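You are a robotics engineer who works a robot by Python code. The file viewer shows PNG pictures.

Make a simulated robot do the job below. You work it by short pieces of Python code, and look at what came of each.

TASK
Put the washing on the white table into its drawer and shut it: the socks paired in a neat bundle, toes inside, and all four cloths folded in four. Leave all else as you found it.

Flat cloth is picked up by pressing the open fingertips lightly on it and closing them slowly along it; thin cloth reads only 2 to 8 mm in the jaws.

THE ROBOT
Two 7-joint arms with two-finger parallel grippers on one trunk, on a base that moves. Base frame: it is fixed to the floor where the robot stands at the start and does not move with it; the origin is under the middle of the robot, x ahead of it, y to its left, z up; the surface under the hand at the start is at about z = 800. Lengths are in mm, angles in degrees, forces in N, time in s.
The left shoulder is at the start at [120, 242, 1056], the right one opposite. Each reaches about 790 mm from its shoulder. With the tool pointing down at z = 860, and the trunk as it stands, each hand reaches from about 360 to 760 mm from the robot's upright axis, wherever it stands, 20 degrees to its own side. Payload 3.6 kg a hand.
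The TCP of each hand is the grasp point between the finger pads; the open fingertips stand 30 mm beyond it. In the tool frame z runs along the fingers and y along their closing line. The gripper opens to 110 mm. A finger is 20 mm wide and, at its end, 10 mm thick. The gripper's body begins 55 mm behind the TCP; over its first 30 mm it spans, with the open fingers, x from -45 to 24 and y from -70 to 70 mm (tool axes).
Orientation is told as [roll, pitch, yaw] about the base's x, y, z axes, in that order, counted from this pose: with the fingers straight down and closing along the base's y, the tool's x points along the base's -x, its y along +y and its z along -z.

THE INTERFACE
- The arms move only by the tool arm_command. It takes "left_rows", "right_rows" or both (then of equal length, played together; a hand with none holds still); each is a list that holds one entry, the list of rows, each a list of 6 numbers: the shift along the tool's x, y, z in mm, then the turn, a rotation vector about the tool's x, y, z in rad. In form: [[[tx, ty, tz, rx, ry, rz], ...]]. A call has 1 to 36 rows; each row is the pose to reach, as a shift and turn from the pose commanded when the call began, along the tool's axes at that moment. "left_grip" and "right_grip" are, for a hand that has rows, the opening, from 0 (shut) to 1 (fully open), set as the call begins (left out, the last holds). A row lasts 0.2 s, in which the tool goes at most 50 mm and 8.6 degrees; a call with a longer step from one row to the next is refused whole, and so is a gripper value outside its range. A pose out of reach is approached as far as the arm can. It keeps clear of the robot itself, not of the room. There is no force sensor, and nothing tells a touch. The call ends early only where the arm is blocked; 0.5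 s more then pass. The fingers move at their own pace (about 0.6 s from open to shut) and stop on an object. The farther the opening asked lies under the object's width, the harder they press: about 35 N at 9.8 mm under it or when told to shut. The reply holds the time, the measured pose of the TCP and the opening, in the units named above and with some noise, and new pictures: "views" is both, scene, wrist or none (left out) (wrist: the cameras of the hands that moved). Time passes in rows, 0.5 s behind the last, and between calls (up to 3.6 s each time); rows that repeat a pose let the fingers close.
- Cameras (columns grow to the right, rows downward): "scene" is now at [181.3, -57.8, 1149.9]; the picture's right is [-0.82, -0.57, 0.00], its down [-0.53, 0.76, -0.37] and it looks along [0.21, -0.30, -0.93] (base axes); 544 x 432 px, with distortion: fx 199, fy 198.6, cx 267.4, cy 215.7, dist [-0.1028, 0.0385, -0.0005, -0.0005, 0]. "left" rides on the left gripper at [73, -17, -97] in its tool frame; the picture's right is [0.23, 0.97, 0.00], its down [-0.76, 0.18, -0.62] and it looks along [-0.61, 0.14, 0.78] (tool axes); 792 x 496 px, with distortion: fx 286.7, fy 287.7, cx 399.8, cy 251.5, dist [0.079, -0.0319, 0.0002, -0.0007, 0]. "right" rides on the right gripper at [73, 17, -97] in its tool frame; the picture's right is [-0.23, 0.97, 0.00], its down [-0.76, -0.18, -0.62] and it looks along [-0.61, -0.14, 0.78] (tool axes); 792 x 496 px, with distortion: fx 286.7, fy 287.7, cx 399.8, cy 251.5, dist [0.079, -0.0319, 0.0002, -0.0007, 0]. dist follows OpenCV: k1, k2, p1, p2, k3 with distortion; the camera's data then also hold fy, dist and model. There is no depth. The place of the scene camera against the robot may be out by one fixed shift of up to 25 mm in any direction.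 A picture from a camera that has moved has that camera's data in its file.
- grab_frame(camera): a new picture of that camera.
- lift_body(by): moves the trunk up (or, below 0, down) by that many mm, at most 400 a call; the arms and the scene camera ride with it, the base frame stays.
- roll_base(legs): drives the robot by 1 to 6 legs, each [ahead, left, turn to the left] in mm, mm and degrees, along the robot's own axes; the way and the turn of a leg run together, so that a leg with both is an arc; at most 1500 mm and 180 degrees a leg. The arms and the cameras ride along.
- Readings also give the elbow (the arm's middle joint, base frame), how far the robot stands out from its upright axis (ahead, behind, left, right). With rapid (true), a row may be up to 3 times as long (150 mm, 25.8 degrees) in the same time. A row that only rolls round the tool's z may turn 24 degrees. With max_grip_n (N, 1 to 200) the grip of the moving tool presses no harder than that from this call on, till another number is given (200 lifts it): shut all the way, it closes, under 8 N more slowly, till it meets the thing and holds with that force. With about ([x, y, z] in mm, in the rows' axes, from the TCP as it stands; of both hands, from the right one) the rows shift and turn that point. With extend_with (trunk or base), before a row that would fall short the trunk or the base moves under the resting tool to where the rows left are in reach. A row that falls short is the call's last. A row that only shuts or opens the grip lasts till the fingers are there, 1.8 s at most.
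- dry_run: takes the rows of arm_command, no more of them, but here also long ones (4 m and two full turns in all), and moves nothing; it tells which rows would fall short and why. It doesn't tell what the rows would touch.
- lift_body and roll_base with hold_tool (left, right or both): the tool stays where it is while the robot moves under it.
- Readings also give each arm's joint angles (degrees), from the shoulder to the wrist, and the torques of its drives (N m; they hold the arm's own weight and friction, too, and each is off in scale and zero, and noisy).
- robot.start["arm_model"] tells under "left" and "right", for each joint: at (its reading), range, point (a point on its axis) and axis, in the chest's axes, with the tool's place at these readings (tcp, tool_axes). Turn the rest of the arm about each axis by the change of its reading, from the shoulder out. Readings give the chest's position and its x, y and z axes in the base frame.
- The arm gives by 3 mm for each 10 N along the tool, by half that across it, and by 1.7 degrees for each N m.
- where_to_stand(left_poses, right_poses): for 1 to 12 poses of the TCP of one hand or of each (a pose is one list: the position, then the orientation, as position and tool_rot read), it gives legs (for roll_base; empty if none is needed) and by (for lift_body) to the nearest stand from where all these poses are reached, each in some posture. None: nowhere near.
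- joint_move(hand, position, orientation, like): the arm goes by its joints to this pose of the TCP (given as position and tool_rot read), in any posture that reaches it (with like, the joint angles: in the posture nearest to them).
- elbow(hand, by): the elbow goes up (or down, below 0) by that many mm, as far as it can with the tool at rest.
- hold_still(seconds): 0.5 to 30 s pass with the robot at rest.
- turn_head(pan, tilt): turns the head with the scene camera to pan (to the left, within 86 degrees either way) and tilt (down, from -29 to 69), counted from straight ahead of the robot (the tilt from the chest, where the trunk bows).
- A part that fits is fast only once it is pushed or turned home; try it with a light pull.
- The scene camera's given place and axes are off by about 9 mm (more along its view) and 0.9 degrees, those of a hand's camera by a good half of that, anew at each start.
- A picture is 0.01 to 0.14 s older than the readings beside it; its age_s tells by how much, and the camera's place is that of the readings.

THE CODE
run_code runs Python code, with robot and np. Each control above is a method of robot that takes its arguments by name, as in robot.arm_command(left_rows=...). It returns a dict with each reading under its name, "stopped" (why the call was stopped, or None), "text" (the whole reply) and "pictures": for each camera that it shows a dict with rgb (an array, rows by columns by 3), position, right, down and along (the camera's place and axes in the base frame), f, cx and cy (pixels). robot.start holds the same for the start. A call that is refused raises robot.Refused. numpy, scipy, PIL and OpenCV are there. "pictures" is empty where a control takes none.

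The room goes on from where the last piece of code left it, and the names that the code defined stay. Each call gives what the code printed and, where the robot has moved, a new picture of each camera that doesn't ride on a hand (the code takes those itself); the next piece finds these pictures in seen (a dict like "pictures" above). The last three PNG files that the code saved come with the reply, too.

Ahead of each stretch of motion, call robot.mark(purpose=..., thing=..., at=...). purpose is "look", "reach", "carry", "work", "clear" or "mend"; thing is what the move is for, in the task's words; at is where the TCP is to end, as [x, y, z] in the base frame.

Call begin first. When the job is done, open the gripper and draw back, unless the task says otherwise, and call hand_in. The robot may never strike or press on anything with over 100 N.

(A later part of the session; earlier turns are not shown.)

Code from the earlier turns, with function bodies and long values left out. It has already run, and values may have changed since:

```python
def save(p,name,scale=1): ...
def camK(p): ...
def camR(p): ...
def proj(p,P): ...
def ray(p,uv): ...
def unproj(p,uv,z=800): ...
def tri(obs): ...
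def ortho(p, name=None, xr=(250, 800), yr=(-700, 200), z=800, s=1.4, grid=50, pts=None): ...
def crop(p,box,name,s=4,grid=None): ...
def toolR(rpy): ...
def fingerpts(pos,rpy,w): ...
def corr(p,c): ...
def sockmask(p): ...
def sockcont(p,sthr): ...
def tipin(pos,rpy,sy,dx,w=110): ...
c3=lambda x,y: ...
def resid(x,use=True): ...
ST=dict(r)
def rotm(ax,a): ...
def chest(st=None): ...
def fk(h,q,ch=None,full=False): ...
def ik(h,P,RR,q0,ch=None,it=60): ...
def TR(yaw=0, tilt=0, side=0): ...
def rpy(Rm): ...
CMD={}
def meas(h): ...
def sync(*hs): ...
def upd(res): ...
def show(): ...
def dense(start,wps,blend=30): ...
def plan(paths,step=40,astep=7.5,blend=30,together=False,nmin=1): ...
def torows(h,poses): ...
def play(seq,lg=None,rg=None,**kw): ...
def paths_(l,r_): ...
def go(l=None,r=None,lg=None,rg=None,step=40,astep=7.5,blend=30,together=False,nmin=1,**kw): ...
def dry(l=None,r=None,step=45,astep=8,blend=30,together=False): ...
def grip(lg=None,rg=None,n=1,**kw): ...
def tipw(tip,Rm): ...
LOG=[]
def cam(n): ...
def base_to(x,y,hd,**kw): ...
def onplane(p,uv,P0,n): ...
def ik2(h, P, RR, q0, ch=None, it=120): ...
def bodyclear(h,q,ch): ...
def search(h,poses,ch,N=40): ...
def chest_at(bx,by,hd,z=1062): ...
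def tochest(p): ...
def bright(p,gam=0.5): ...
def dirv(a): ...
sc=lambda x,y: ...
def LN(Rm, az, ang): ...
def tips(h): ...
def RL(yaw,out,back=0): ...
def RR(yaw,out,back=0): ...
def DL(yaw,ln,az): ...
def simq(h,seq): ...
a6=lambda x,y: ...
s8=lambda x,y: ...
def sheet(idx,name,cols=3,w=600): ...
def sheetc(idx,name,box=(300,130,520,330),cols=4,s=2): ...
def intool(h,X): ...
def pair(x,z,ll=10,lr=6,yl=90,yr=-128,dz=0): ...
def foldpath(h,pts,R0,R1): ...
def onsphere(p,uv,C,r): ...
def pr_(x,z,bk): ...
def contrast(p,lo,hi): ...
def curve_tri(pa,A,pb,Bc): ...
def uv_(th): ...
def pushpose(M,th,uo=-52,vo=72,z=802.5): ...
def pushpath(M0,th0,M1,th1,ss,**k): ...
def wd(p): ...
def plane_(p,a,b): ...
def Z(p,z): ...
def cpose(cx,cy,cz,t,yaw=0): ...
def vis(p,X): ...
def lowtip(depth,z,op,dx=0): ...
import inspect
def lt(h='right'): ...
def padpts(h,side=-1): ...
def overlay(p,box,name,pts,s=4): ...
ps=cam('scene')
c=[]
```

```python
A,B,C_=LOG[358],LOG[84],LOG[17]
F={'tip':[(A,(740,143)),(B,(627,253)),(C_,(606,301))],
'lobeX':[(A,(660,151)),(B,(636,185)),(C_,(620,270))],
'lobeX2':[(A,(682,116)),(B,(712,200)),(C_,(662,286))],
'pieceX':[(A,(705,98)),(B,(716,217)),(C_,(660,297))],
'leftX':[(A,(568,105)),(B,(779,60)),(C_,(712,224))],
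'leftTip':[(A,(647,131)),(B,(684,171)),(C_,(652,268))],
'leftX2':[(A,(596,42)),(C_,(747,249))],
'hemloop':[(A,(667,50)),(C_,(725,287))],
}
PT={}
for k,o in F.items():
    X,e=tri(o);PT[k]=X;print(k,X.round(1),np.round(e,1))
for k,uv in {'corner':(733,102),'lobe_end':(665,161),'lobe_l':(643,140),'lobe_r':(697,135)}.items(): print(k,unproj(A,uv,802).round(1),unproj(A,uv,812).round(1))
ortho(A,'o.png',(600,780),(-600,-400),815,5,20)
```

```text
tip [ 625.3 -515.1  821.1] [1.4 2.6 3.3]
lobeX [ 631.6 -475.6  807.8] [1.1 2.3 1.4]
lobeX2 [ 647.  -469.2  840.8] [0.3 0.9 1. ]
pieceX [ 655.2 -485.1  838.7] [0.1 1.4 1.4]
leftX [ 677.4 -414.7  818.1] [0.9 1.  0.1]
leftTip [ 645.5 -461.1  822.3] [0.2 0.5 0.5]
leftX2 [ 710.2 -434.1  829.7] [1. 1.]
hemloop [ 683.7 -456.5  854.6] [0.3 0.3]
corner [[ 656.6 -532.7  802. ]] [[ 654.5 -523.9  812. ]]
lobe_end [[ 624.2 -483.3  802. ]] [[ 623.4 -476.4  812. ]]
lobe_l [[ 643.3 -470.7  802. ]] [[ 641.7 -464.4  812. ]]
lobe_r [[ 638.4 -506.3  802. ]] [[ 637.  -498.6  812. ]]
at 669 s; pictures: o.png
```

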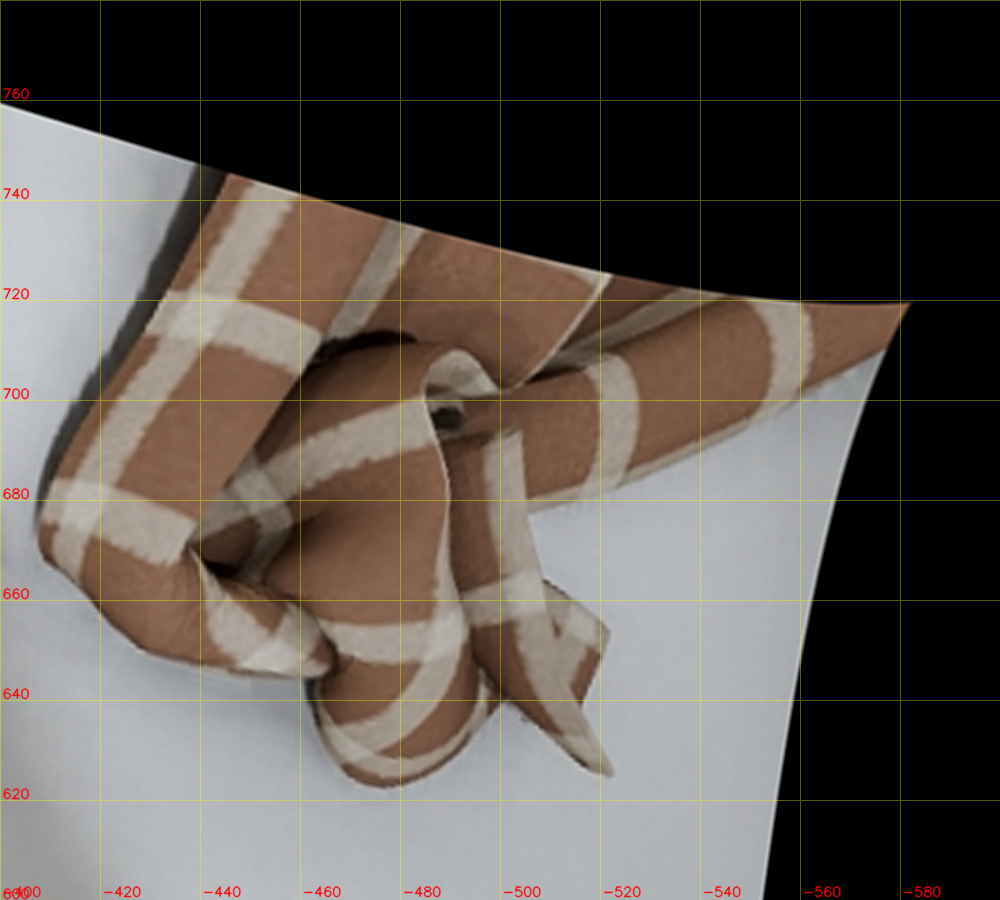

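```python
Rg=LN(TR(-178),168,40)
pre=tipw(np.array([632,-508,812])-75*Rg[:,2],Rg)
path=[((250,-175,870),TR(-8,-8)),((370,-270,930),TR(-75,0)),((490,-410,935),LN(TR(-150),165,20)),pre]
path=[(np.array(p,float),R) for p,R in path]
print([wd(q) for q in path],wd(tipw([632,-508,810],Rg)),pre[0]);t=dry(r=path+[tipw([636,-508,810],Rg)])
```

```text
[302, 382, 469, 530] 589 [ 566.  -494.   892.4]
28 rows: right hand would fall short: row 26 (row 26: the arm is stretched; short by 23.0 mm and 262.0 degrees; another posture of the arm reaches the last pose; with extend_with the robot looks for a place from which the rows are in reach)
at 669 s; pictures: scene
```

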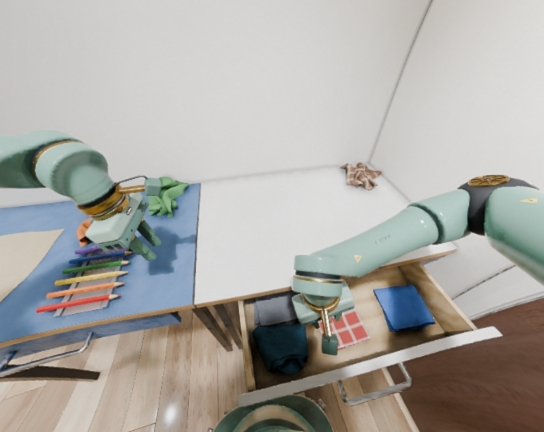

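```python
seq=plan(paths_(None,path+[tipw([636,-508,810],Rg)]),45,8,30)['right']
for k,(q,e,el) in enumerate(simq('right',seq)): print(k+1,seq[k][0].round(),q.round(),np.round(e,1),np.round(el))
print([j['range'] for j in robot.start['arm_model']['right']['joints']] if 'joints' in robot.start['arm_model']['right'] else robot.start['arm_model']['right'])
for p in LOG:
    if 555<p['t']<568 and p['name']=='right': print(p['t'],p['st']['right_position'],p['st']['right_tool_rot'],np.round(p['st']['right_joint angles']),p['st']['right_elbow'])
```

```text
1 [ 228. -156.  815.] [  89.   40. -111.  129. -140.  102. -118.] 0.0 [ 244. -398. 1089.]
2 [ 241. -167.  847.] [  92.   48. -107.  131. -132.   97. -120.] 0.0 [ 221. -431. 1109.]
3 [ 256. -179.  869.] [  94.   54. -103.  131. -126.   95. -121.] 0.0 [ 200. -454. 1121.]
4 [ 268. -189.  879.] [  95.   56. -102.  130. -125.   95. -117.] 0.0 [ 193. -460. 1127.]
5 [ 281. -200.  886.] [  96.   58. -101.  128. -124.   96. -112.] 0.0 [ 187. -466. 1131.]
6 [ 295. -211.  893.] [  97.   59. -100.  126. -123.   97. -108.] 0.0 [ 181. -470. 1135.]
7 [ 309. -222.  900.] [  98.   60. -100.  124. -123.   97. -104.] 0.0 [ 177. -473. 1138.]
8 [ 323. -233.  906.] [  99.   61.  -99.  122. -123.   98. -100.] 0.0 [ 174. -476. 1141.]
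9 [ 337. -244.  913.] [ 100.   61.  -99.  120. -123.   99.  -95.] 0.0 [ 172. -477. 1144.]
10 [ 351. -255.  920.] [ 101.   61.  -98.  117. -123.  100.  -91.] 0.0 [ 171. -478. 1148.]
11 [ 364. -266.  926.] [ 101.   62.  -98.  114. -123.  100.  -86.] 0.0 [ 170. -478. 1150.]
12 [ 377. -279.  929.] [ 102.   62.  -98.  112. -123.  100.  -81.] 0.0 [ 167. -481. 1151.]
13 [ 389. -292.  931.] [ 101.   64.  -97.  110. -123.   98.  -76.] 0.0 [ 161. -484. 1150.]
14 [ 401. -306.  931.] [ 101.   65.  -96.  108. -123.   95.  -70.] 0.0 [ 156. -488. 1149.]
15 [ 413. -321.  932.] [ 100.   66.  -96.  106. -124.   93.  -65.] 0.0 [ 152. -490. 1148.]
16 [ 425. -335.  932.] [ 100.   66.  -95.  104. -124.   91.  -59.] 0.0 [ 150. -491. 1147.]
17 [ 437. -349.  933.] [  99.   66.  -95.  101. -124.   89.  -53.] 0.0 [ 148. -492. 1146.]
18 [ 449. -363.  933.] [  99.   66.  -94.   99. -125.   87.  -47.] 0.0 [ 148. -492. 1145.]
19 [ 462. -377.  934.] [  99.   66.  -94.   96. -126.   86.  -40.] 0.0 [ 149. -492. 1145.]
20 [ 474. -391.  934.] [  99.   66.  -94.   94. -127.   84.  -34.] 0.0 [ 151. -491. 1144.]
21 [ 486. -405.  933.] [  98.   65.  -94.   91. -127.   82.  -27.] 0.0 [ 154. -489. 1143.]
22 [ 501. -422.  928.] [  97.   65.  -94.   87. -127.   77.  -21.] 0.0 [ 154. -488. 1139.]
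23 [ 518. -441.  919.] [  94.   65.  -92.   83. -126.   69.  -15.] 0.0 [ 154. -488. 1132.]
24 [ 535. -460.  910.] [  91.   64.  -91.   79. -125.   61.   -8.] 0.0 [ 155. -486. 1124.]
25 [ 552. -478.  900.] [  88.   63.  -90.   74. -125.   53.   -1.] 0.0 [ 160. -483. 1115.]
26 [ 572. -493.  884.] [  85.   60.  -89.   66. -123.   45.    5.] 0.0 [ 172. -473. 1103.]
27 [ 600. -501.  853.] [  82.   51.  -88.   49. -113.   40.   -6.] 0.0 [ 206. -440. 1082.]
28 [ 617. -504.  833.] [  80.   42.  -85.   33. -104.   38.  -19.] 0.0 [ 231. -406. 1065.]
{'at': [-0.92, 109.51, 18.03, 122.06, -103.23, 95.97, -172.33], 'range': [[-66.0, 170.0], [-23.0, 147.0], [-147.0, 147.0], [2.0, 144.0], [-164.0, 164.0], [-164.0, 164.0], [-172.0, 172.0]], 'point': [[19.3, -173.5, 0.2], [19.3, -241.5, 0.2], [19.7, -329.7, 31.4], [48.7, -532.6, 112.5], [138.0, -500.1, 130.3], [296.0, -385.0, 141.6], [311.5, -385.0, 88.8]], 'axis': [[0.0, -1.0, 0.0002], [-0.9999, 0.0001, 0.0154], [0.0051, -0.9426, 0.334], [-0.2956, 0.3177, 0.9009], [0.8069, 0.5878, 0.0575], [0.0312, 0.8582, -0.5124], [0.2819, -0.0002, -0.9594]], 'slides': [False, False, False, False, False, False, False], 'tcp': [349.6, -385.0, -40.7], 'tool_axes': [[-0.9594, 0.0012, -0.2819], [0.0012, 1.0, 0.0001], [0.2819, -0.0002, -0.9594]]}
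559.6 [597.1, -285.5, 944.2] [-0.1, 35.2, 179.8] [  86.   45.  -76.   80. -142.   74.   18.] [232.7, -418.9, 1099.3]
561.2 [670.5, -257.9, 851.6] [0.2, 32.1, -179.9] [  82.   19.  -73.   33. -133.   59.    1.] [286.4, -297.1, 1062.9]
563.3 [671.5, -258.6, 851.6] [0.3, 32.3, -179.8] [  82.   19.  -74.   33. -133.   59.    1.] [286.9, -296.3, 1064.6]
567.2 [424.8, -93.3, 1153.5] [0.2, -0.2, -95.1] [ 126.   25.  -94.   83. -111.  125.  -69.] [261.5, -321.5, 1283.4]
at 669 s; pictures: none, as the robot has not moved
```

```python
for yaw,az,ln in [(-178,168,40),(-180,180,42),(-170,170,36),(-180,170,45),(-165,175,45)]:
    Rg=LN(TR(yaw),az,ln)
    pre=tipw(np.array([632,-508,812])-75*Rg[:,2],Rg)
    path=[((250,-175,870),TR(-8,-8)),((370,-270,930),TR(-75,0)),((490,-410,935),LN(TR(-150),165,20)),pre]
    path=[(np.array(p,float),R) for p,R in path]
    g=tipw([634,-508,810],Rg)
    print(yaw,az,ln,wd(g)); t=dry(r=path+[g],step=[45,45,45,45,20])
```

```text
-178 168 40 591
30 rows: right hand would fall short: row 25 (row 25: joint 7 at its end (1 is at the shoulder); short by 19.0 mm and 235.0 degrees; another posture of the arm reaches the last pose; with extend_with the robot looks for a place from which the rows are in reach)
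-180 180 42 599
30 rows: right hand would fall short: row 25 (row 25: the arm is stretched; short by 20.0 mm and 252.0 degrees; another posture of the arm reaches the last pose; with extend_with the robot looks for a place from which the rows are in reach)
-170 170 36 601
29 rows: every row is in reach
-180 170 45 584
30 rows: right hand would fall short: row 25 (row 25: joint 7 at its end (1 is at the shoulder); short by 17.0 mm and 233.0 degrees; another posture of the arm reaches the last pose; with extend_with the robot looks for a place from which the rows are in reach)
-165 175 45 588
29 rows: every row is in reach
at 669 s; pictures: scene
```

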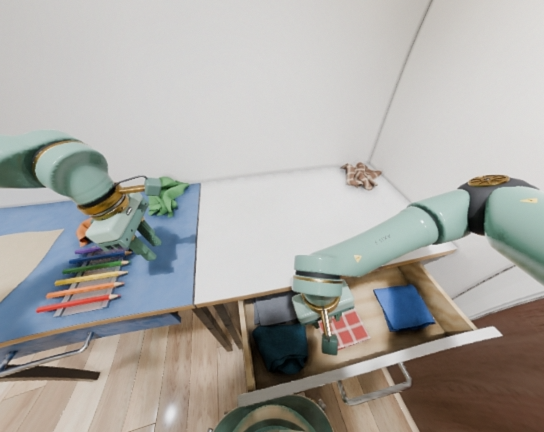

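```python
Rg=LN(TR(-163),175,43)
pre=tipw(np.array([632,-508,812])-70*Rg[:,2],Rg)
path=[((250,-175,870),TR(-8,-8)),((370,-270,930),TR(-75,0)),((490,-410,935),LN(TR(-140),165,20)),pre]
path=[(np.array(p,float),R) for p,R in path]
robot.mark(purpose='reach',thing='brown checked cloth',at=pre[0].tolist())
go(r=path,rg=32,step=45,astep=8.2)
show()
pr=cam('right'); save(pr,'r.png'); PB=pr
```

```text
l [381.7 211.2 948.1] [ 0.2 10.1 85.1] w 27.9 d [1.2 1.  1.6] q [ 125.   43. -125.  110.  -90.   70.  -59.] el [ 221.  459. 1240.]
r [ 561.2 -502.9  885.9] [  19.5   39.2 -156.3] w 31.8 d [-2.9 -0.8  0.8] q [  64.   61.  -57.   68. -127.   48.  -22.] el [ 145. -482. 1061.]
t 674.0 base [-90.9, 22.5, 0.2] chest [-26.0, 22.3, 1153.4] out [680.0, 324.0, 511.0, 586.0]
at 674 s; pictures: scene, r.png
```

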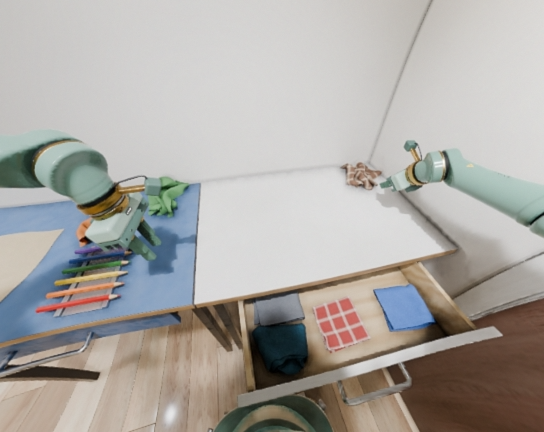

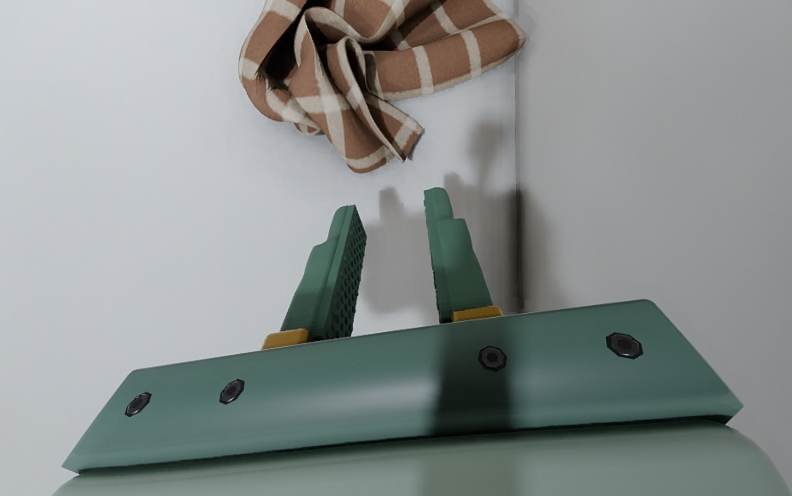

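```python
crop(pr,(260,10,460,190),'c1.png',6,10)
```

```text
at 674 s; pictures: c1.png
```

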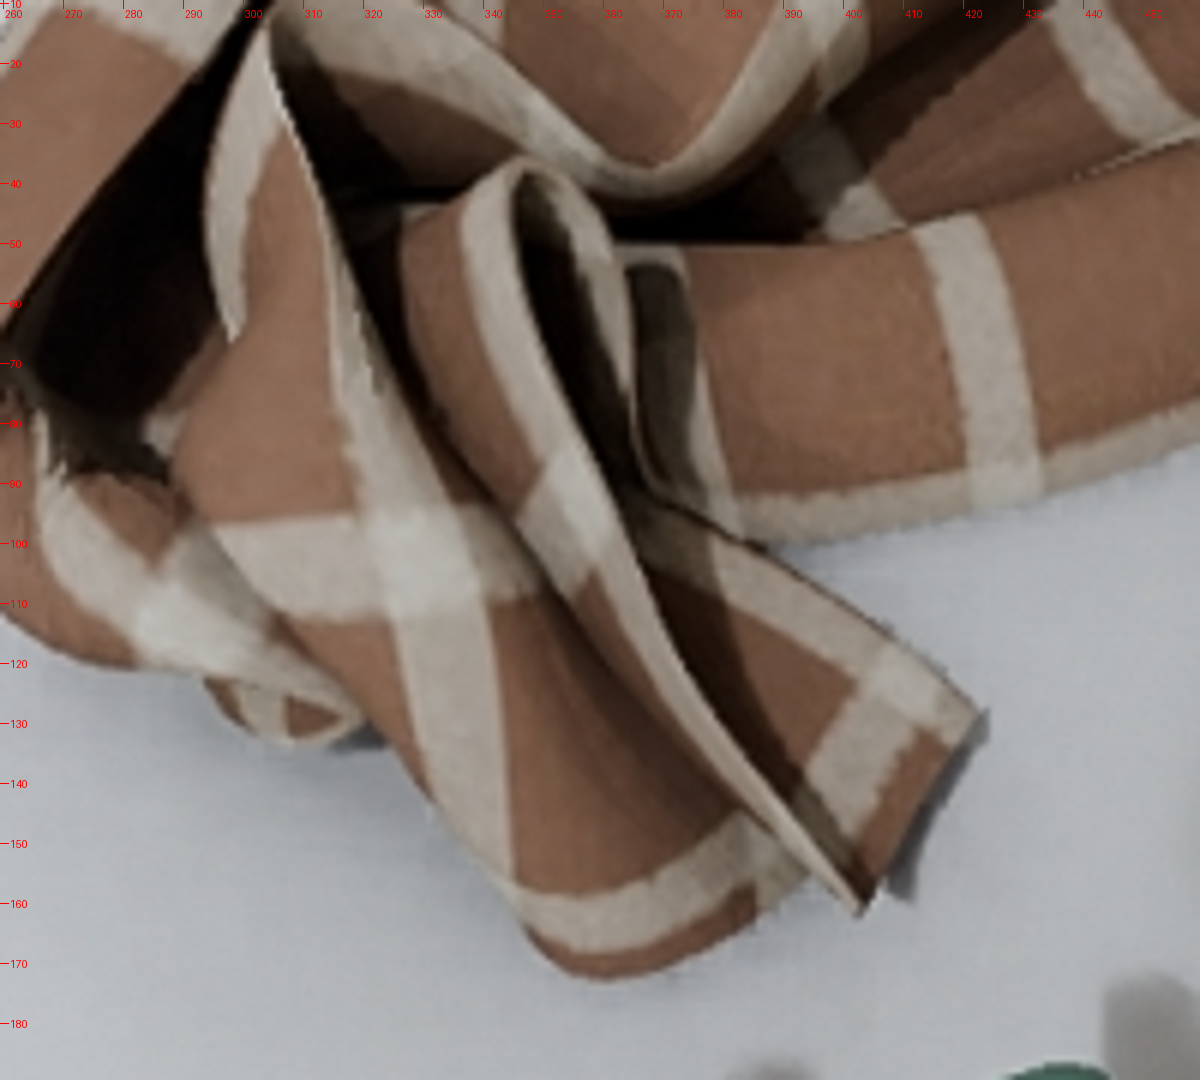

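```python
F={'tip':[(A,(740.5,143)),(B,(627,253)),(PB,(403,161.5))],
'tipAB':[(A,(740.5,143)),(PB,(403,161.5))],
'X_hem_near':[(A,(713,101)),(PB,(364,101))],
'X_in_near':[(A,(704,106)),(PB,(358.5,105.5))],
'X_in_far':[(A,(700,94)),(PB,(351,87))],
'corner2':[(A,(733.5,102)),(PB,(422,129))],
'lobeX2':[(A,(682,116)),(B,(712,200)),(PB,(331,103))],
'lobeX':[(A,(660,151)),(B,(636,185)),(PB,(347,160))],
'valley':[(A,(697,128)),(PB,(384,150))],
'loop':[(A,(696,51)),(PB,(345,37))],
}
for k,o in F.items():
    X,e=tri(o);PT[k]=X;print(k,X.round(1),np.round(e,1),intool('right',X).round(1))
crop(A,(660,70,760,165),'c0.png',10,10)
crop(B,(600,170,740,270),'c1.png',8,10)
crop(PB,(340,90,440,185),'c2.png',10,10)
```

```text
tip [ 625.2 -514.   825.2] [1.1 0.1 1.2] [ 3.4  7.3 88.5]
tipAB [ 625.2 -514.   825.3] [1.1 1.1] [ 3.5  7.3 88.4]
X_hem_near [ 652.9 -489.1  839.8] [0.9 0.9] [40.1 -7.2 95.1]
X_in_near [ 651.6 -486.   837.1] [0.9 0.9] [ 38.4 -11.2  96.1]
X_in_far [ 658.8 -481.6  841.3] [1.2 1.2] [ 47.6 -12.8  97.7]
corner2 [ 656.2 -528.8  807.7] [1. 1.] [  9.7  22.8 123.3]
lobeX2 [ 648.5 -470.6  840.5] [1.7 0.3 1.7] [ 43.3 -25.4  90.6]
lobeX [ 632.9 -477.1  805.3] [1.6 2.3 0.8] [  7.9 -31.3 106.1]
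valley [ 642.1 -503.3  806. ] [0.8 0.8] [  6.6  -4.5 113.4]
loop [ 682.9 -478.2  846.8] [0.8 0.8] [ 69.2 -10.  109.8]
at 674 s; pictures: c0.png, c1.png, c2.png
```

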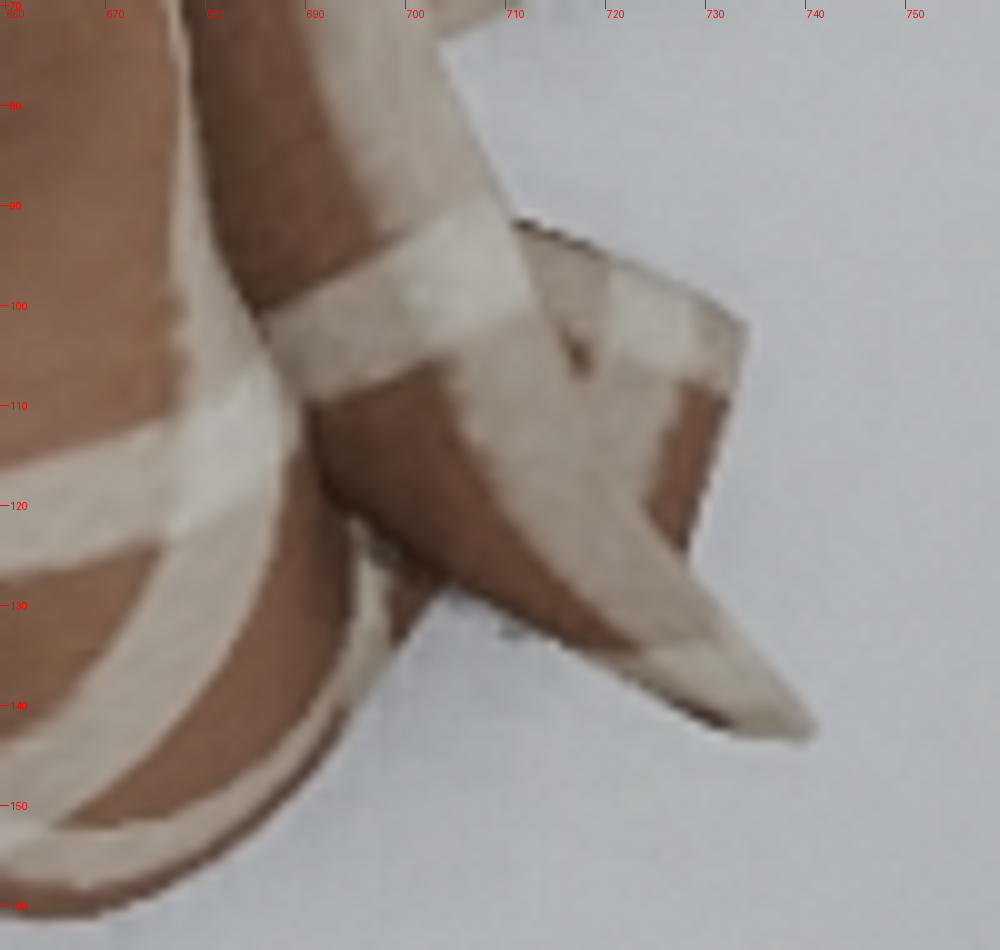

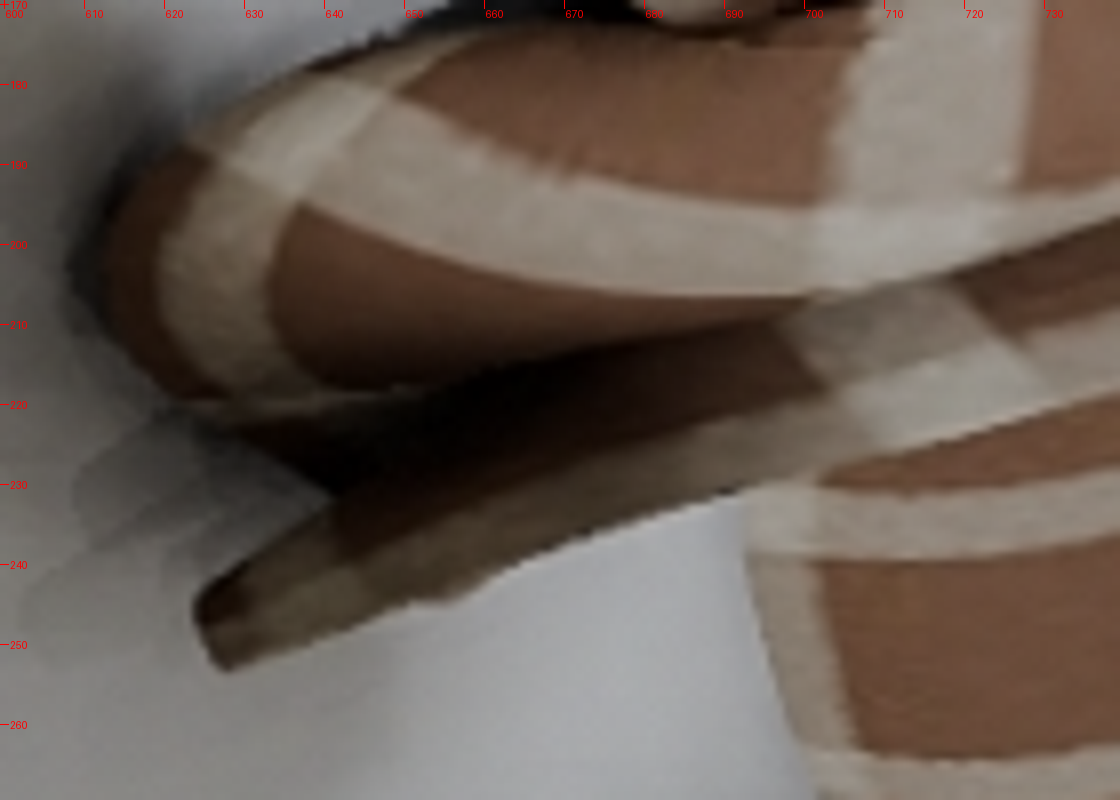

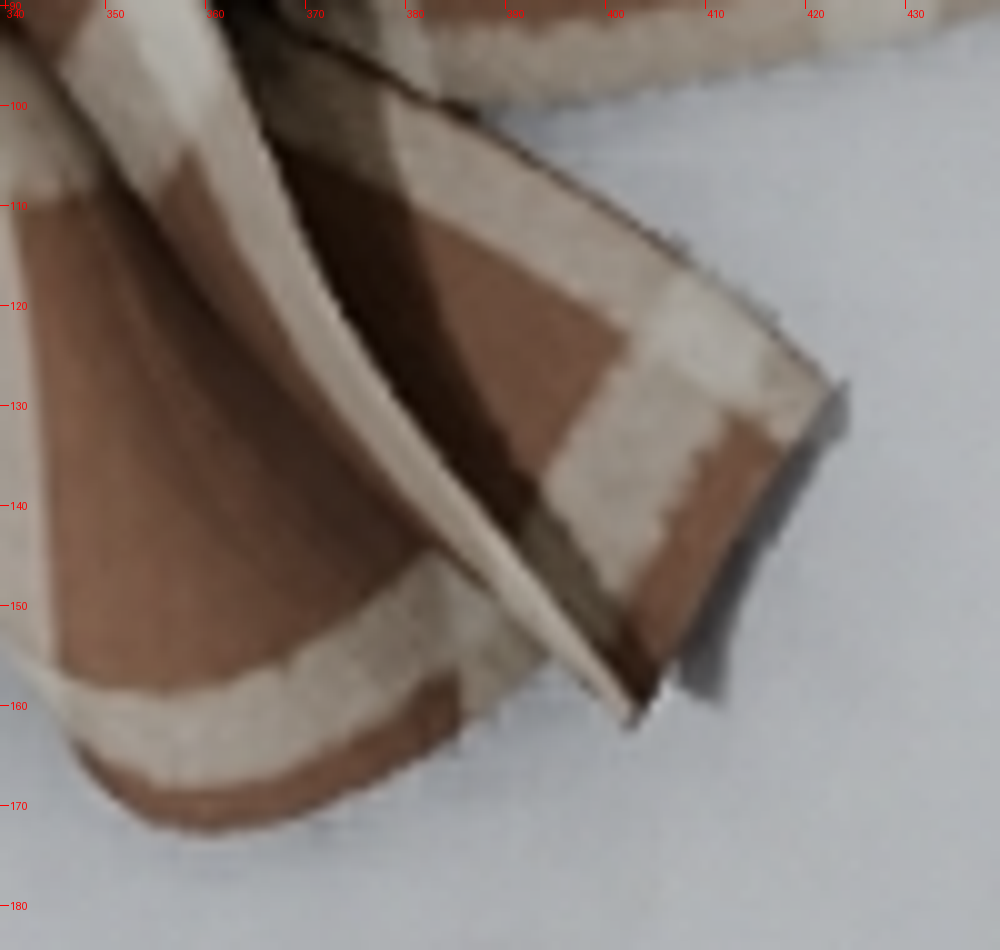

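```python
P=np.array(ST['right_position']);Rm=CMD['right'][1]
G=P+Rm@np.array([10,4.5,76])
print(G,G+30*Rm[:,2],wd((G,Rm)))
t=dry(r=[(G,Rm)])
if 'every row' in t:
    robot.mark(purpose='reach',thing='brown checked cloth',at=G.tolist())
    go(r=[(P+Rm@np.array([10,4.5,40]),Rm),(G,Rm)],step=22)
    show()
    pr=cam('right'); crop(pr,(280,100,500,300),'c1.png',5,10)
```

```text
[ 620.8 -508.5  837.8] [ 641.2 -510.3  815.8] 597
2 rows: every row is in reach
l [381.8 211.2 948. ] [ 0.2  9.9 85. ] w 27.9 d [1.3 1.  1.5] q [ 125.   43. -125.  110.  -90.   70.  -59.] el [ 218.  460. 1238.]
r [ 620.1 -507.9  840.6] [  19.6   39.2 -156. ] w 31.8 d [-0.7  0.6  2.8] q [  71.   41.  -55.   32. -116.   43.  -47.] el [ 224. -406. 1046.]
t 675.7 base [-90.9, 22.5, 0.2] chest [-25.9, 22.3, 1153.4] out [739.0, 324.0, 511.0, 592.0]
at 676 s; pictures: scene, c1.png
```

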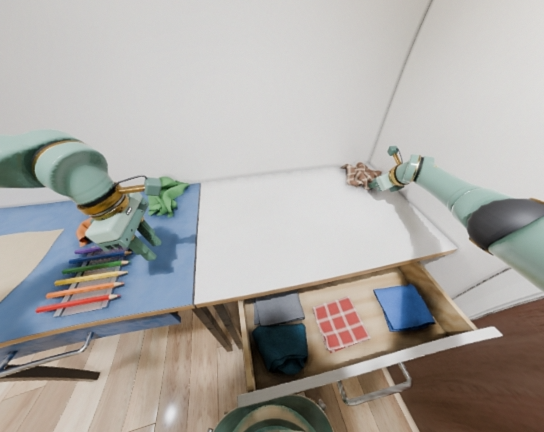

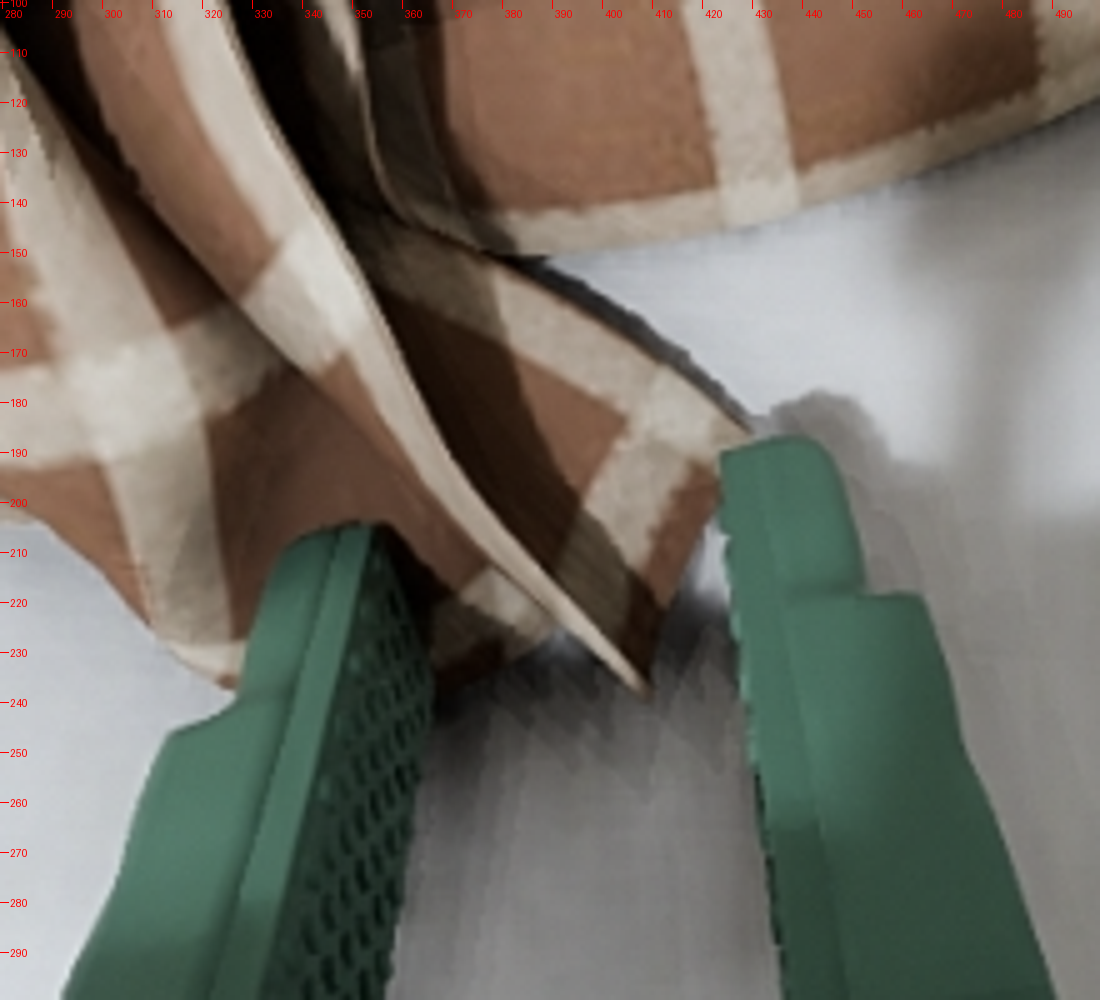

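```python
P,Rm=CMD['right']
go(r=[(P+2*Rm[:,2],Rm)],rg=0,nmin=4,max_grip_n=25)
show()
last=None
for p in LOG:
    if 565<p['t']<625 and p['t']!=last:
        s=p['st'];last=p['t']
        print(p['t'],'L',np.round(s['left_position']),np.round(s['left_tool_rot']),s['left_grip_width'],'R',np.round(s['right_position']),np.round(s['right_tool_rot']),s['right_grip_width'])
pr=cam('right'); crop(pr,(280,100,500,300),'c1.png',5,10)
```

```text
l [381.8 211.2 948. ] [ 0.2  9.9 85. ] w 27.9 d [1.3 1.  1.5] q [ 125.   43. -125.  110.  -90.   70.  -59.] el [ 218.  460. 1238.]
r [ 622.4 -510.7  838.3] [  19.5   39.2 -156.2] w 2.0 d [ 0.3 -2.   2. ] q [  72.   40.  -55.   28. -114.   43.  -50.] el [ 231. -400. 1043.]
t 678.1 base [-90.9, 22.5, 0.2] chest [-25.9, 22.3, 1153.4] out [738.0, 324.0, 511.0, 593.0]
567.2 L [ 366.   98. 1086.] [  1.  68. 113.] 36.0 R [ 425.  -93. 1154.] [  0.  -0. -95.] 3.0
571.6 L [ 366.   98. 1087.] [  1.  68. 113.] 36.0 R [ 425.  -94. 1153.] [  0.  -0. -95.] 3.0
576.5 L [ 366.   98. 1086.] [  1.  68. 113.] 36.0 R [ 424.  -94. 1154.] [  0.   0. 132.] 2.7
578.0 L [ 417.   28. 1108.] [ 1. 68. 91.] 24.1 R [ 424.  -94. 1154.] [  0.   0. 132.] 2.7
580.6 L [ 417.  -10. 1093.] [ 2. 68. 92.] 1.8 R [ 426.  -94. 1155.] [  0.   0. 132.] 2.7
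588.1 L [ 403.   52. 1200.] [  0.  -8. 100.] 1.9 R [ 387. -157. 1043.] [   1.   68. -100.] 35.9
597.2 L [ 414.   52. 1198.] [ -0.  -8. -12.] 1.9 R [ 380.  -93. 1028.] [  0.  68. -84.] 35.9
597.9 L [ 414.   52. 1198.] [ -0.  -8. -12.] 1.9 R [ 380.  -93. 1028.] [  0.  68. -84.] 35.9
600.2 L [ 414.   52. 1198.] [ -0.  -8. -12.] 1.9 R [ 359.  -26. 1003.] [  0.  68. -84.] 26.3
600.9 L [ 414.   52. 1198.] [ -0.  -8. -12.] 1.9 R [ 359.  -27. 1004.] [  0.  68. -84.] 26.3
603.8 L [ 414.   52. 1198.] [ -0.  -8. -12.] 1.9 R [355.  13. 989.] [  1.  68. -83.] 0.0
612.0 L [ 414.   52. 1198.] [ -0.  -8. -12.] 1.9 R [ 335.  -28. 1006.] [   1.   68. -109.] 21.9
612.5 L [ 414.   52. 1198.] [ -0.  -8. -12.] 1.9 R [ 335.  -28. 1006.] [   1.   68. -109.] 21.9
613.6 L [ 414.   52. 1198.] [ -0.  -8. -12.] 1.9 R [ 335.  -12. 1002.] [   0.   68. -110.] 13.7
614.5 L [ 414.   52. 1198.] [ -0.  -8. -12.] 1.9 R [347.  20. 987.] [   0.   68. -110.] 13.7
615.4 L [ 414.   52. 1198.] [ -0.  -8. -12.] 1.9 R [347.  20. 988.] [   0.   68. -110.] 1.6
618.8 L [ 336.   94. 1106.] [ 0.  9. 90.] 1.9 R [ 335. -128. 1104.] [  0.  14. -90.] 2.0
621.8 L [ 337.   99. 1085.] [ 0. 10. 90.] 1.9 R [ 334. -140. 1075.] [  0.  16. -90.] 2.0
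at 678 s; pictures: scene, c1.png
```

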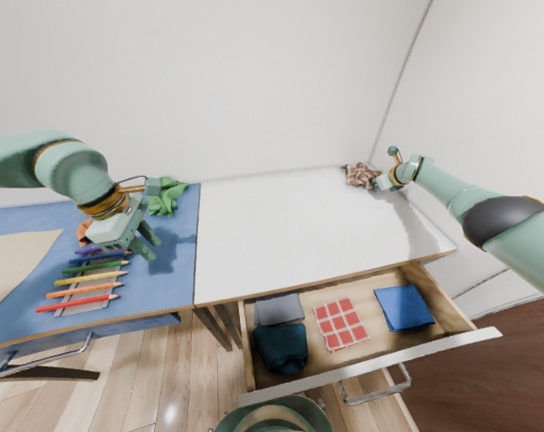

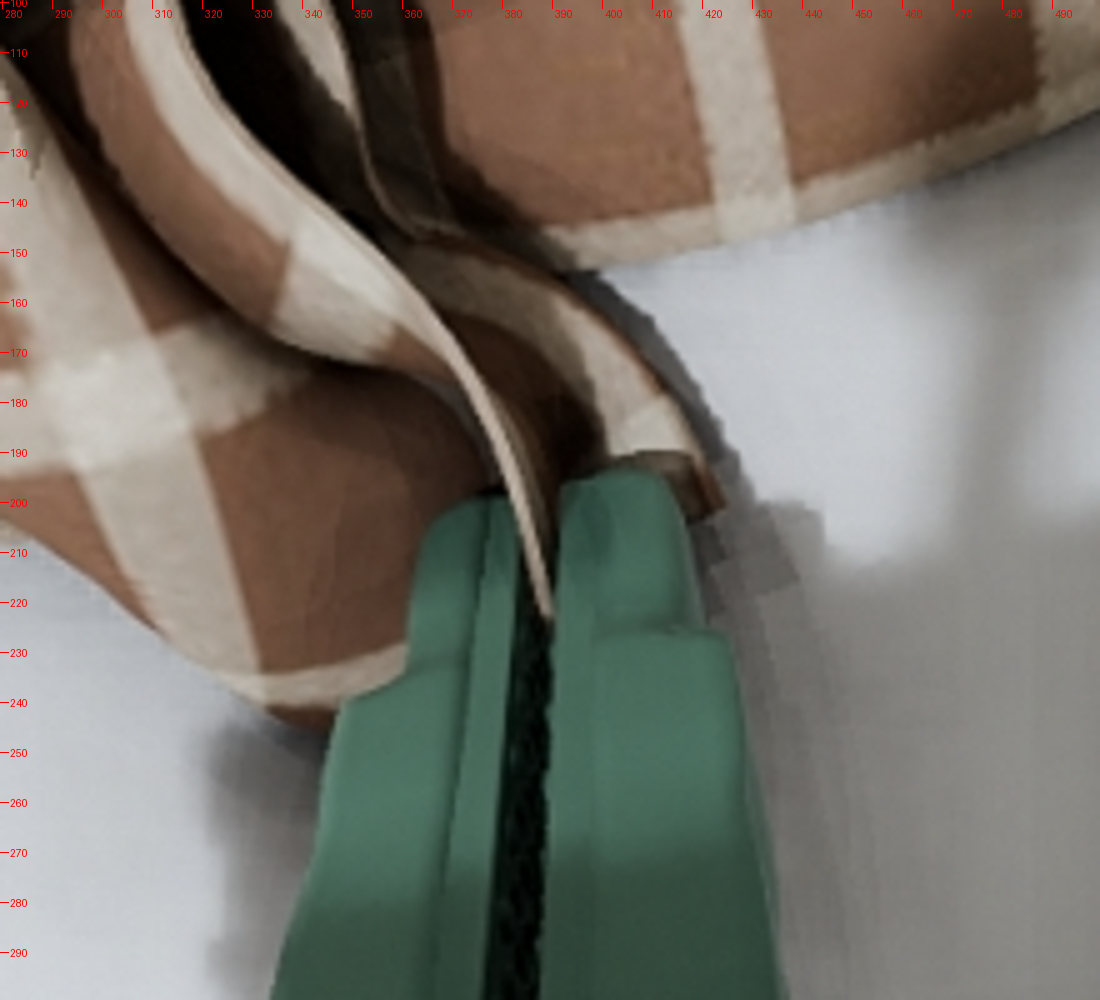

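```python
P,Rm=CMD['right']
rp=[(P+[-18,10,45],LN(TR(-158),175,40)),((555,-400,1010),LN(TR(-135),170,22)),((470,-210,1150),TR(-105,-2)),((415,-60,1198),TR(-95,-6))]
rp=[(np.array(p,float),R) for p,R in rp]
lp=[(np.array([383,205,985.]),DL(90,25,90)),(np.array([385,190,1020.]),DL(95,45,95)),(np.array([386,175,1035.]),DL(98,60,98)),(np.array([387,160,1043.]),DL(100,68,100))]
print([wd(q) for q in rp]);t=dry(l=lp,r=rp)
if 'every row' in t:
    robot.mark(purpose='carry',thing='brown checked cloth',at=rp[-1][0].tolist())
    go(l=lp,r=rp,lg=30,step=36,max_grip_n=25)
    upd(robot.hold_still(seconds=1.5))
    show()
    pr=cam('right'); save(pr,'r.png'); pl=cam('left'); save(pl,'l.png'); ps=cam('scene'); crop(ps,(180,90,400,330),'c2.png',4,20)
```

```text
[572, 522, 513, 504]
15 rows: every row is in reach
l [ 390.9  162.1 1042.4] [  1.3  67.9 101.1] w 29.6 d [ 3.9  2.1 -0.6] q [101.  64. -98. 114. -43.  39. -77.] el [ 149.  535. 1147.]
r [ 415.3  -60.6 1198.2] [  0.4   5.9 -95.1] w 2.0 d [ 0.3 -0.6  0.2] q [ 123.   22.  -80.   79. -119.  134.  -70.] el [ 274. -309. 1275.]
t 683.9 base [-90.9, 22.5, 0.2] chest [-25.9, 22.5, 1153.4] out [562.0, 324.0, 579.0, 400.0]
at 685 s; pictures: scene, r.png, l.png, c2.png
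```

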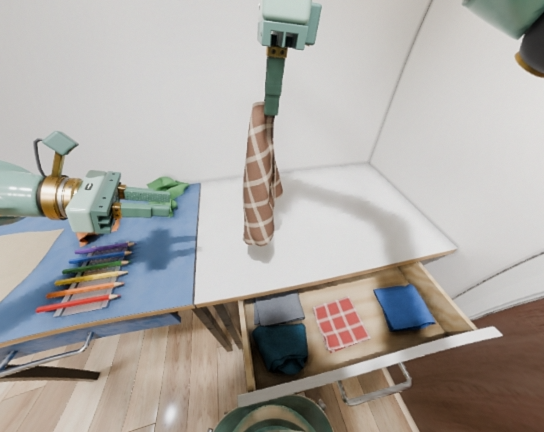

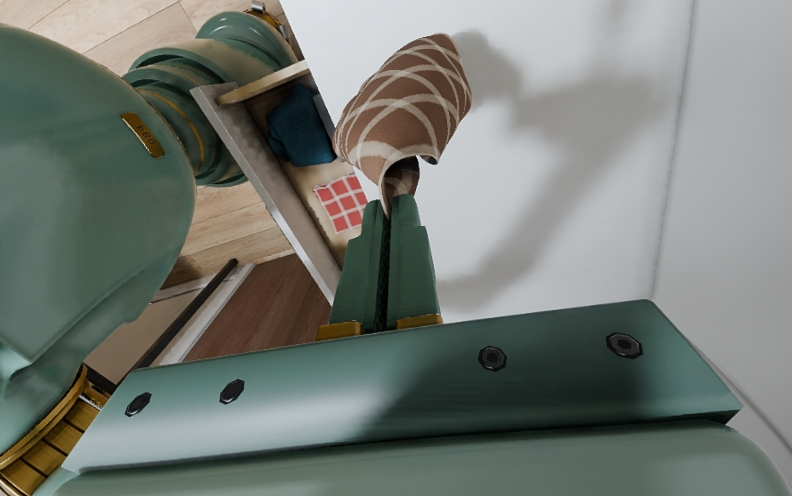

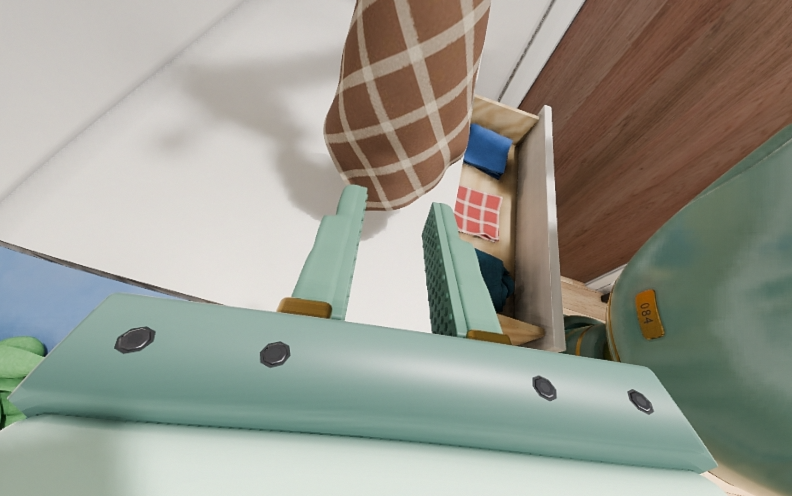

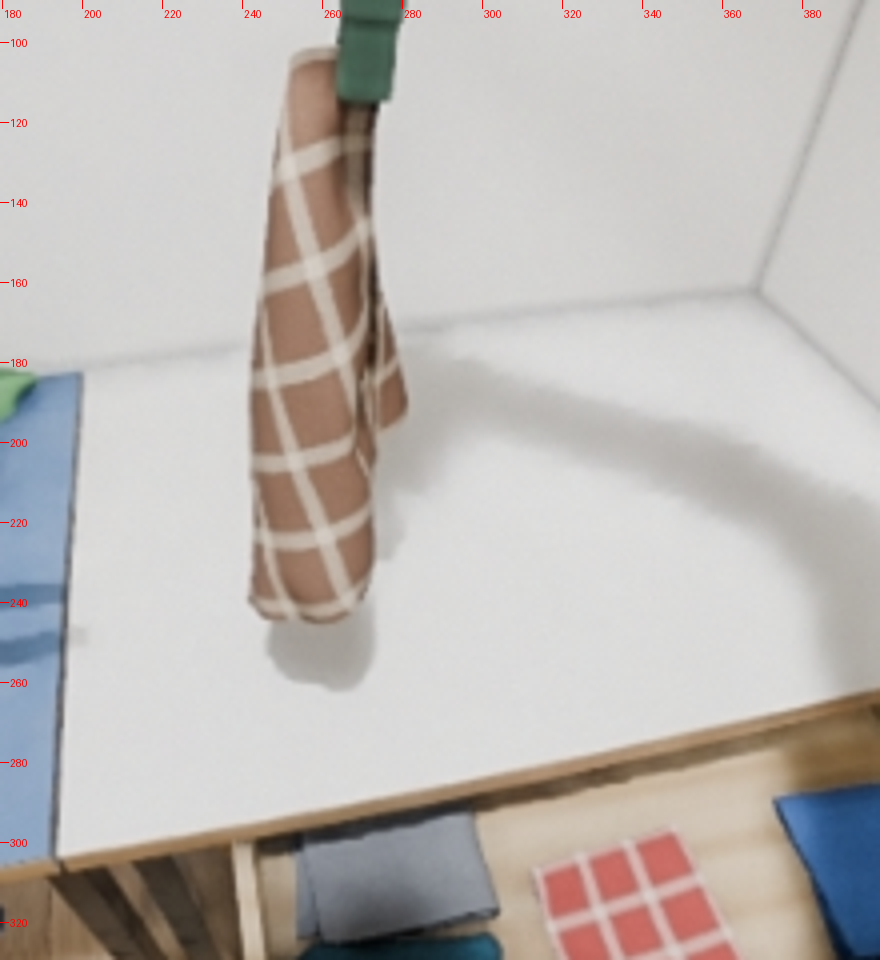

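```python
crop(pr,(320,20,490,230),'c1.png',5,10); crop(ps,(230,90,300,255),'c2.png',7,10)
print(ps['position'])
for uv in [(281,192),(275,197),(258,244),(242,240),(272,232)]:
    print(uv,[unproj(ps,uv,z).round(0)[0] for z in (900,950,1000)])
for uv in [(437,163),(470,100),(448,35),(337,150),(418,190)]:
    print(uv,[unproj(pr,uv,z).round(0)[0] for z in (900,950,1000,1100,1170)])
```

```text
[  97.8   -0.9 1265.8]
(281, 192) [array([ 549., -114.,  900.]), array([487., -99., 950.]), array([ 425.,  -83., 1000.])]
(275, 197) [array([529., -92., 900.]), array([470., -80., 950.]), array([ 411.,  -67., 1000.])]
(258, 244) [array([372., -22., 900.]), array([335., -19., 950.]), array([ 297.,  -16., 1000.])]
(242, 240) [array([390.,  13., 900.]), array([350.,  11., 950.]), array([ 310.,    9., 1000.])]
(272, 232) [array([402., -60., 900.]), array([360., -52., 950.]), array([ 319.,  -44., 1000.])]
(437, 163) [array([ 448., -120.,  900.]), array([ 447., -105.,  950.]), array([ 446.,  -90., 1000.]), array([ 445.,  -60., 1100.]), array([ 443.,  -39., 1170.])]
(470, 100) [array([503., -60., 900.]), array([495., -53., 950.]), array([ 488.,  -45., 1000.]), array([ 472.,  -30., 1100.]), array([ 461.,  -20., 1170.])]
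(448, 35) [array([491.,   7., 900.]), array([485.,   6., 950.]), array([ 479.,    5., 1000.]), array([ 466.,    3., 1100.]), array([ 457.,    2., 1170.])]
(337, 150) [array([325., -63., 900.]), array([340., -56., 950.]), array([ 355.,  -48., 1000.]), array([ 384.,  -32., 1100.]), array([ 404.,  -21., 1170.])]
(418, 190) [array([ 413., -149.,  900.]), array([ 417., -130.,  950.]), array([ 420., -111., 1000.]), array([ 427.,  -74., 1100.]), array([ 432.,  -48., 1170.])]
at 685 s; pictures: c1.png, c2.png
```

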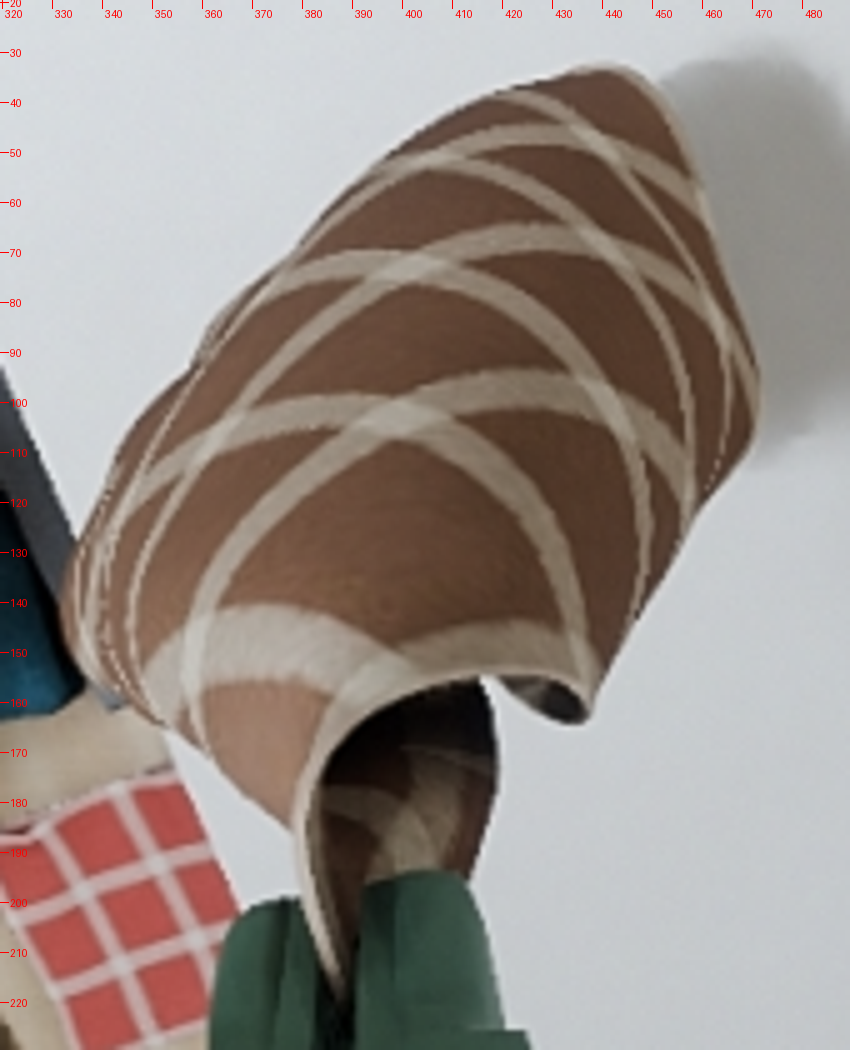

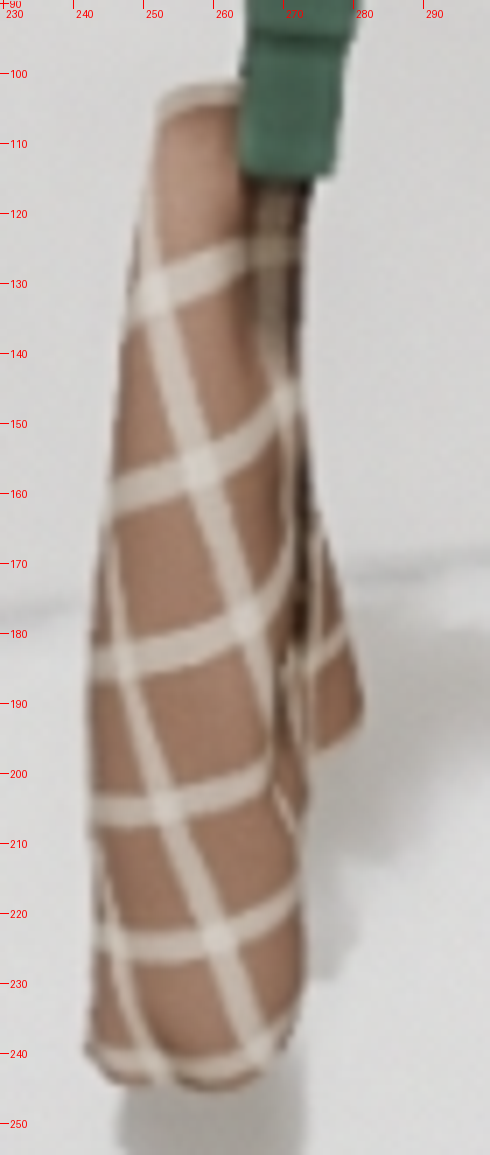

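```python
rp=[((415,-60,1198),TR(-140,4)),((415,-60,1198),TR(-190,14)),((415,-60,1196),TR(-235,22))]
rp=[(np.array(p,float),R) for p,R in rp]
t=dry(r=rp)
if 'every row' in t:
    robot.mark(purpose='carry',thing='brown checked cloth',at=rp[-1][0].tolist())
    go(r=rp,astep=8.3)
    upd(robot.hold_still(seconds=1.5))
    show()
    pr=cam('right'); save(pr,'r.png'); pl=cam('left'); save(pl,'l.png'); ps=cam('scene'); crop(ps,(200,80,340,280),'c2.png',5,10)
```

```text
19 rows: every row is in reach
l [ 390.9  162.1 1042.3] [  1.3  67.9 101.1] w 29.6 d [ 3.9  2.1 -0.7] q [101.  64. -98. 114. -43.  39. -77.] el [ 149.  535. 1147.]
r [ 414.   -59.4 1195.1] [ -0.2 -21.7 124.9] w 2.0 d [-1.   0.6 -0.9] q [ 114.   22.  -69.   72. -117.  140.   65.] el [ 282. -307. 1233.]
t 694.0 base [-90.9, 22.5, 0.2] chest [-25.9, 22.5, 1153.3] out [599.0, 324.0, 579.0, 407.0]
at 695 s; pictures: scene, r.png, l.png, c2.png
```

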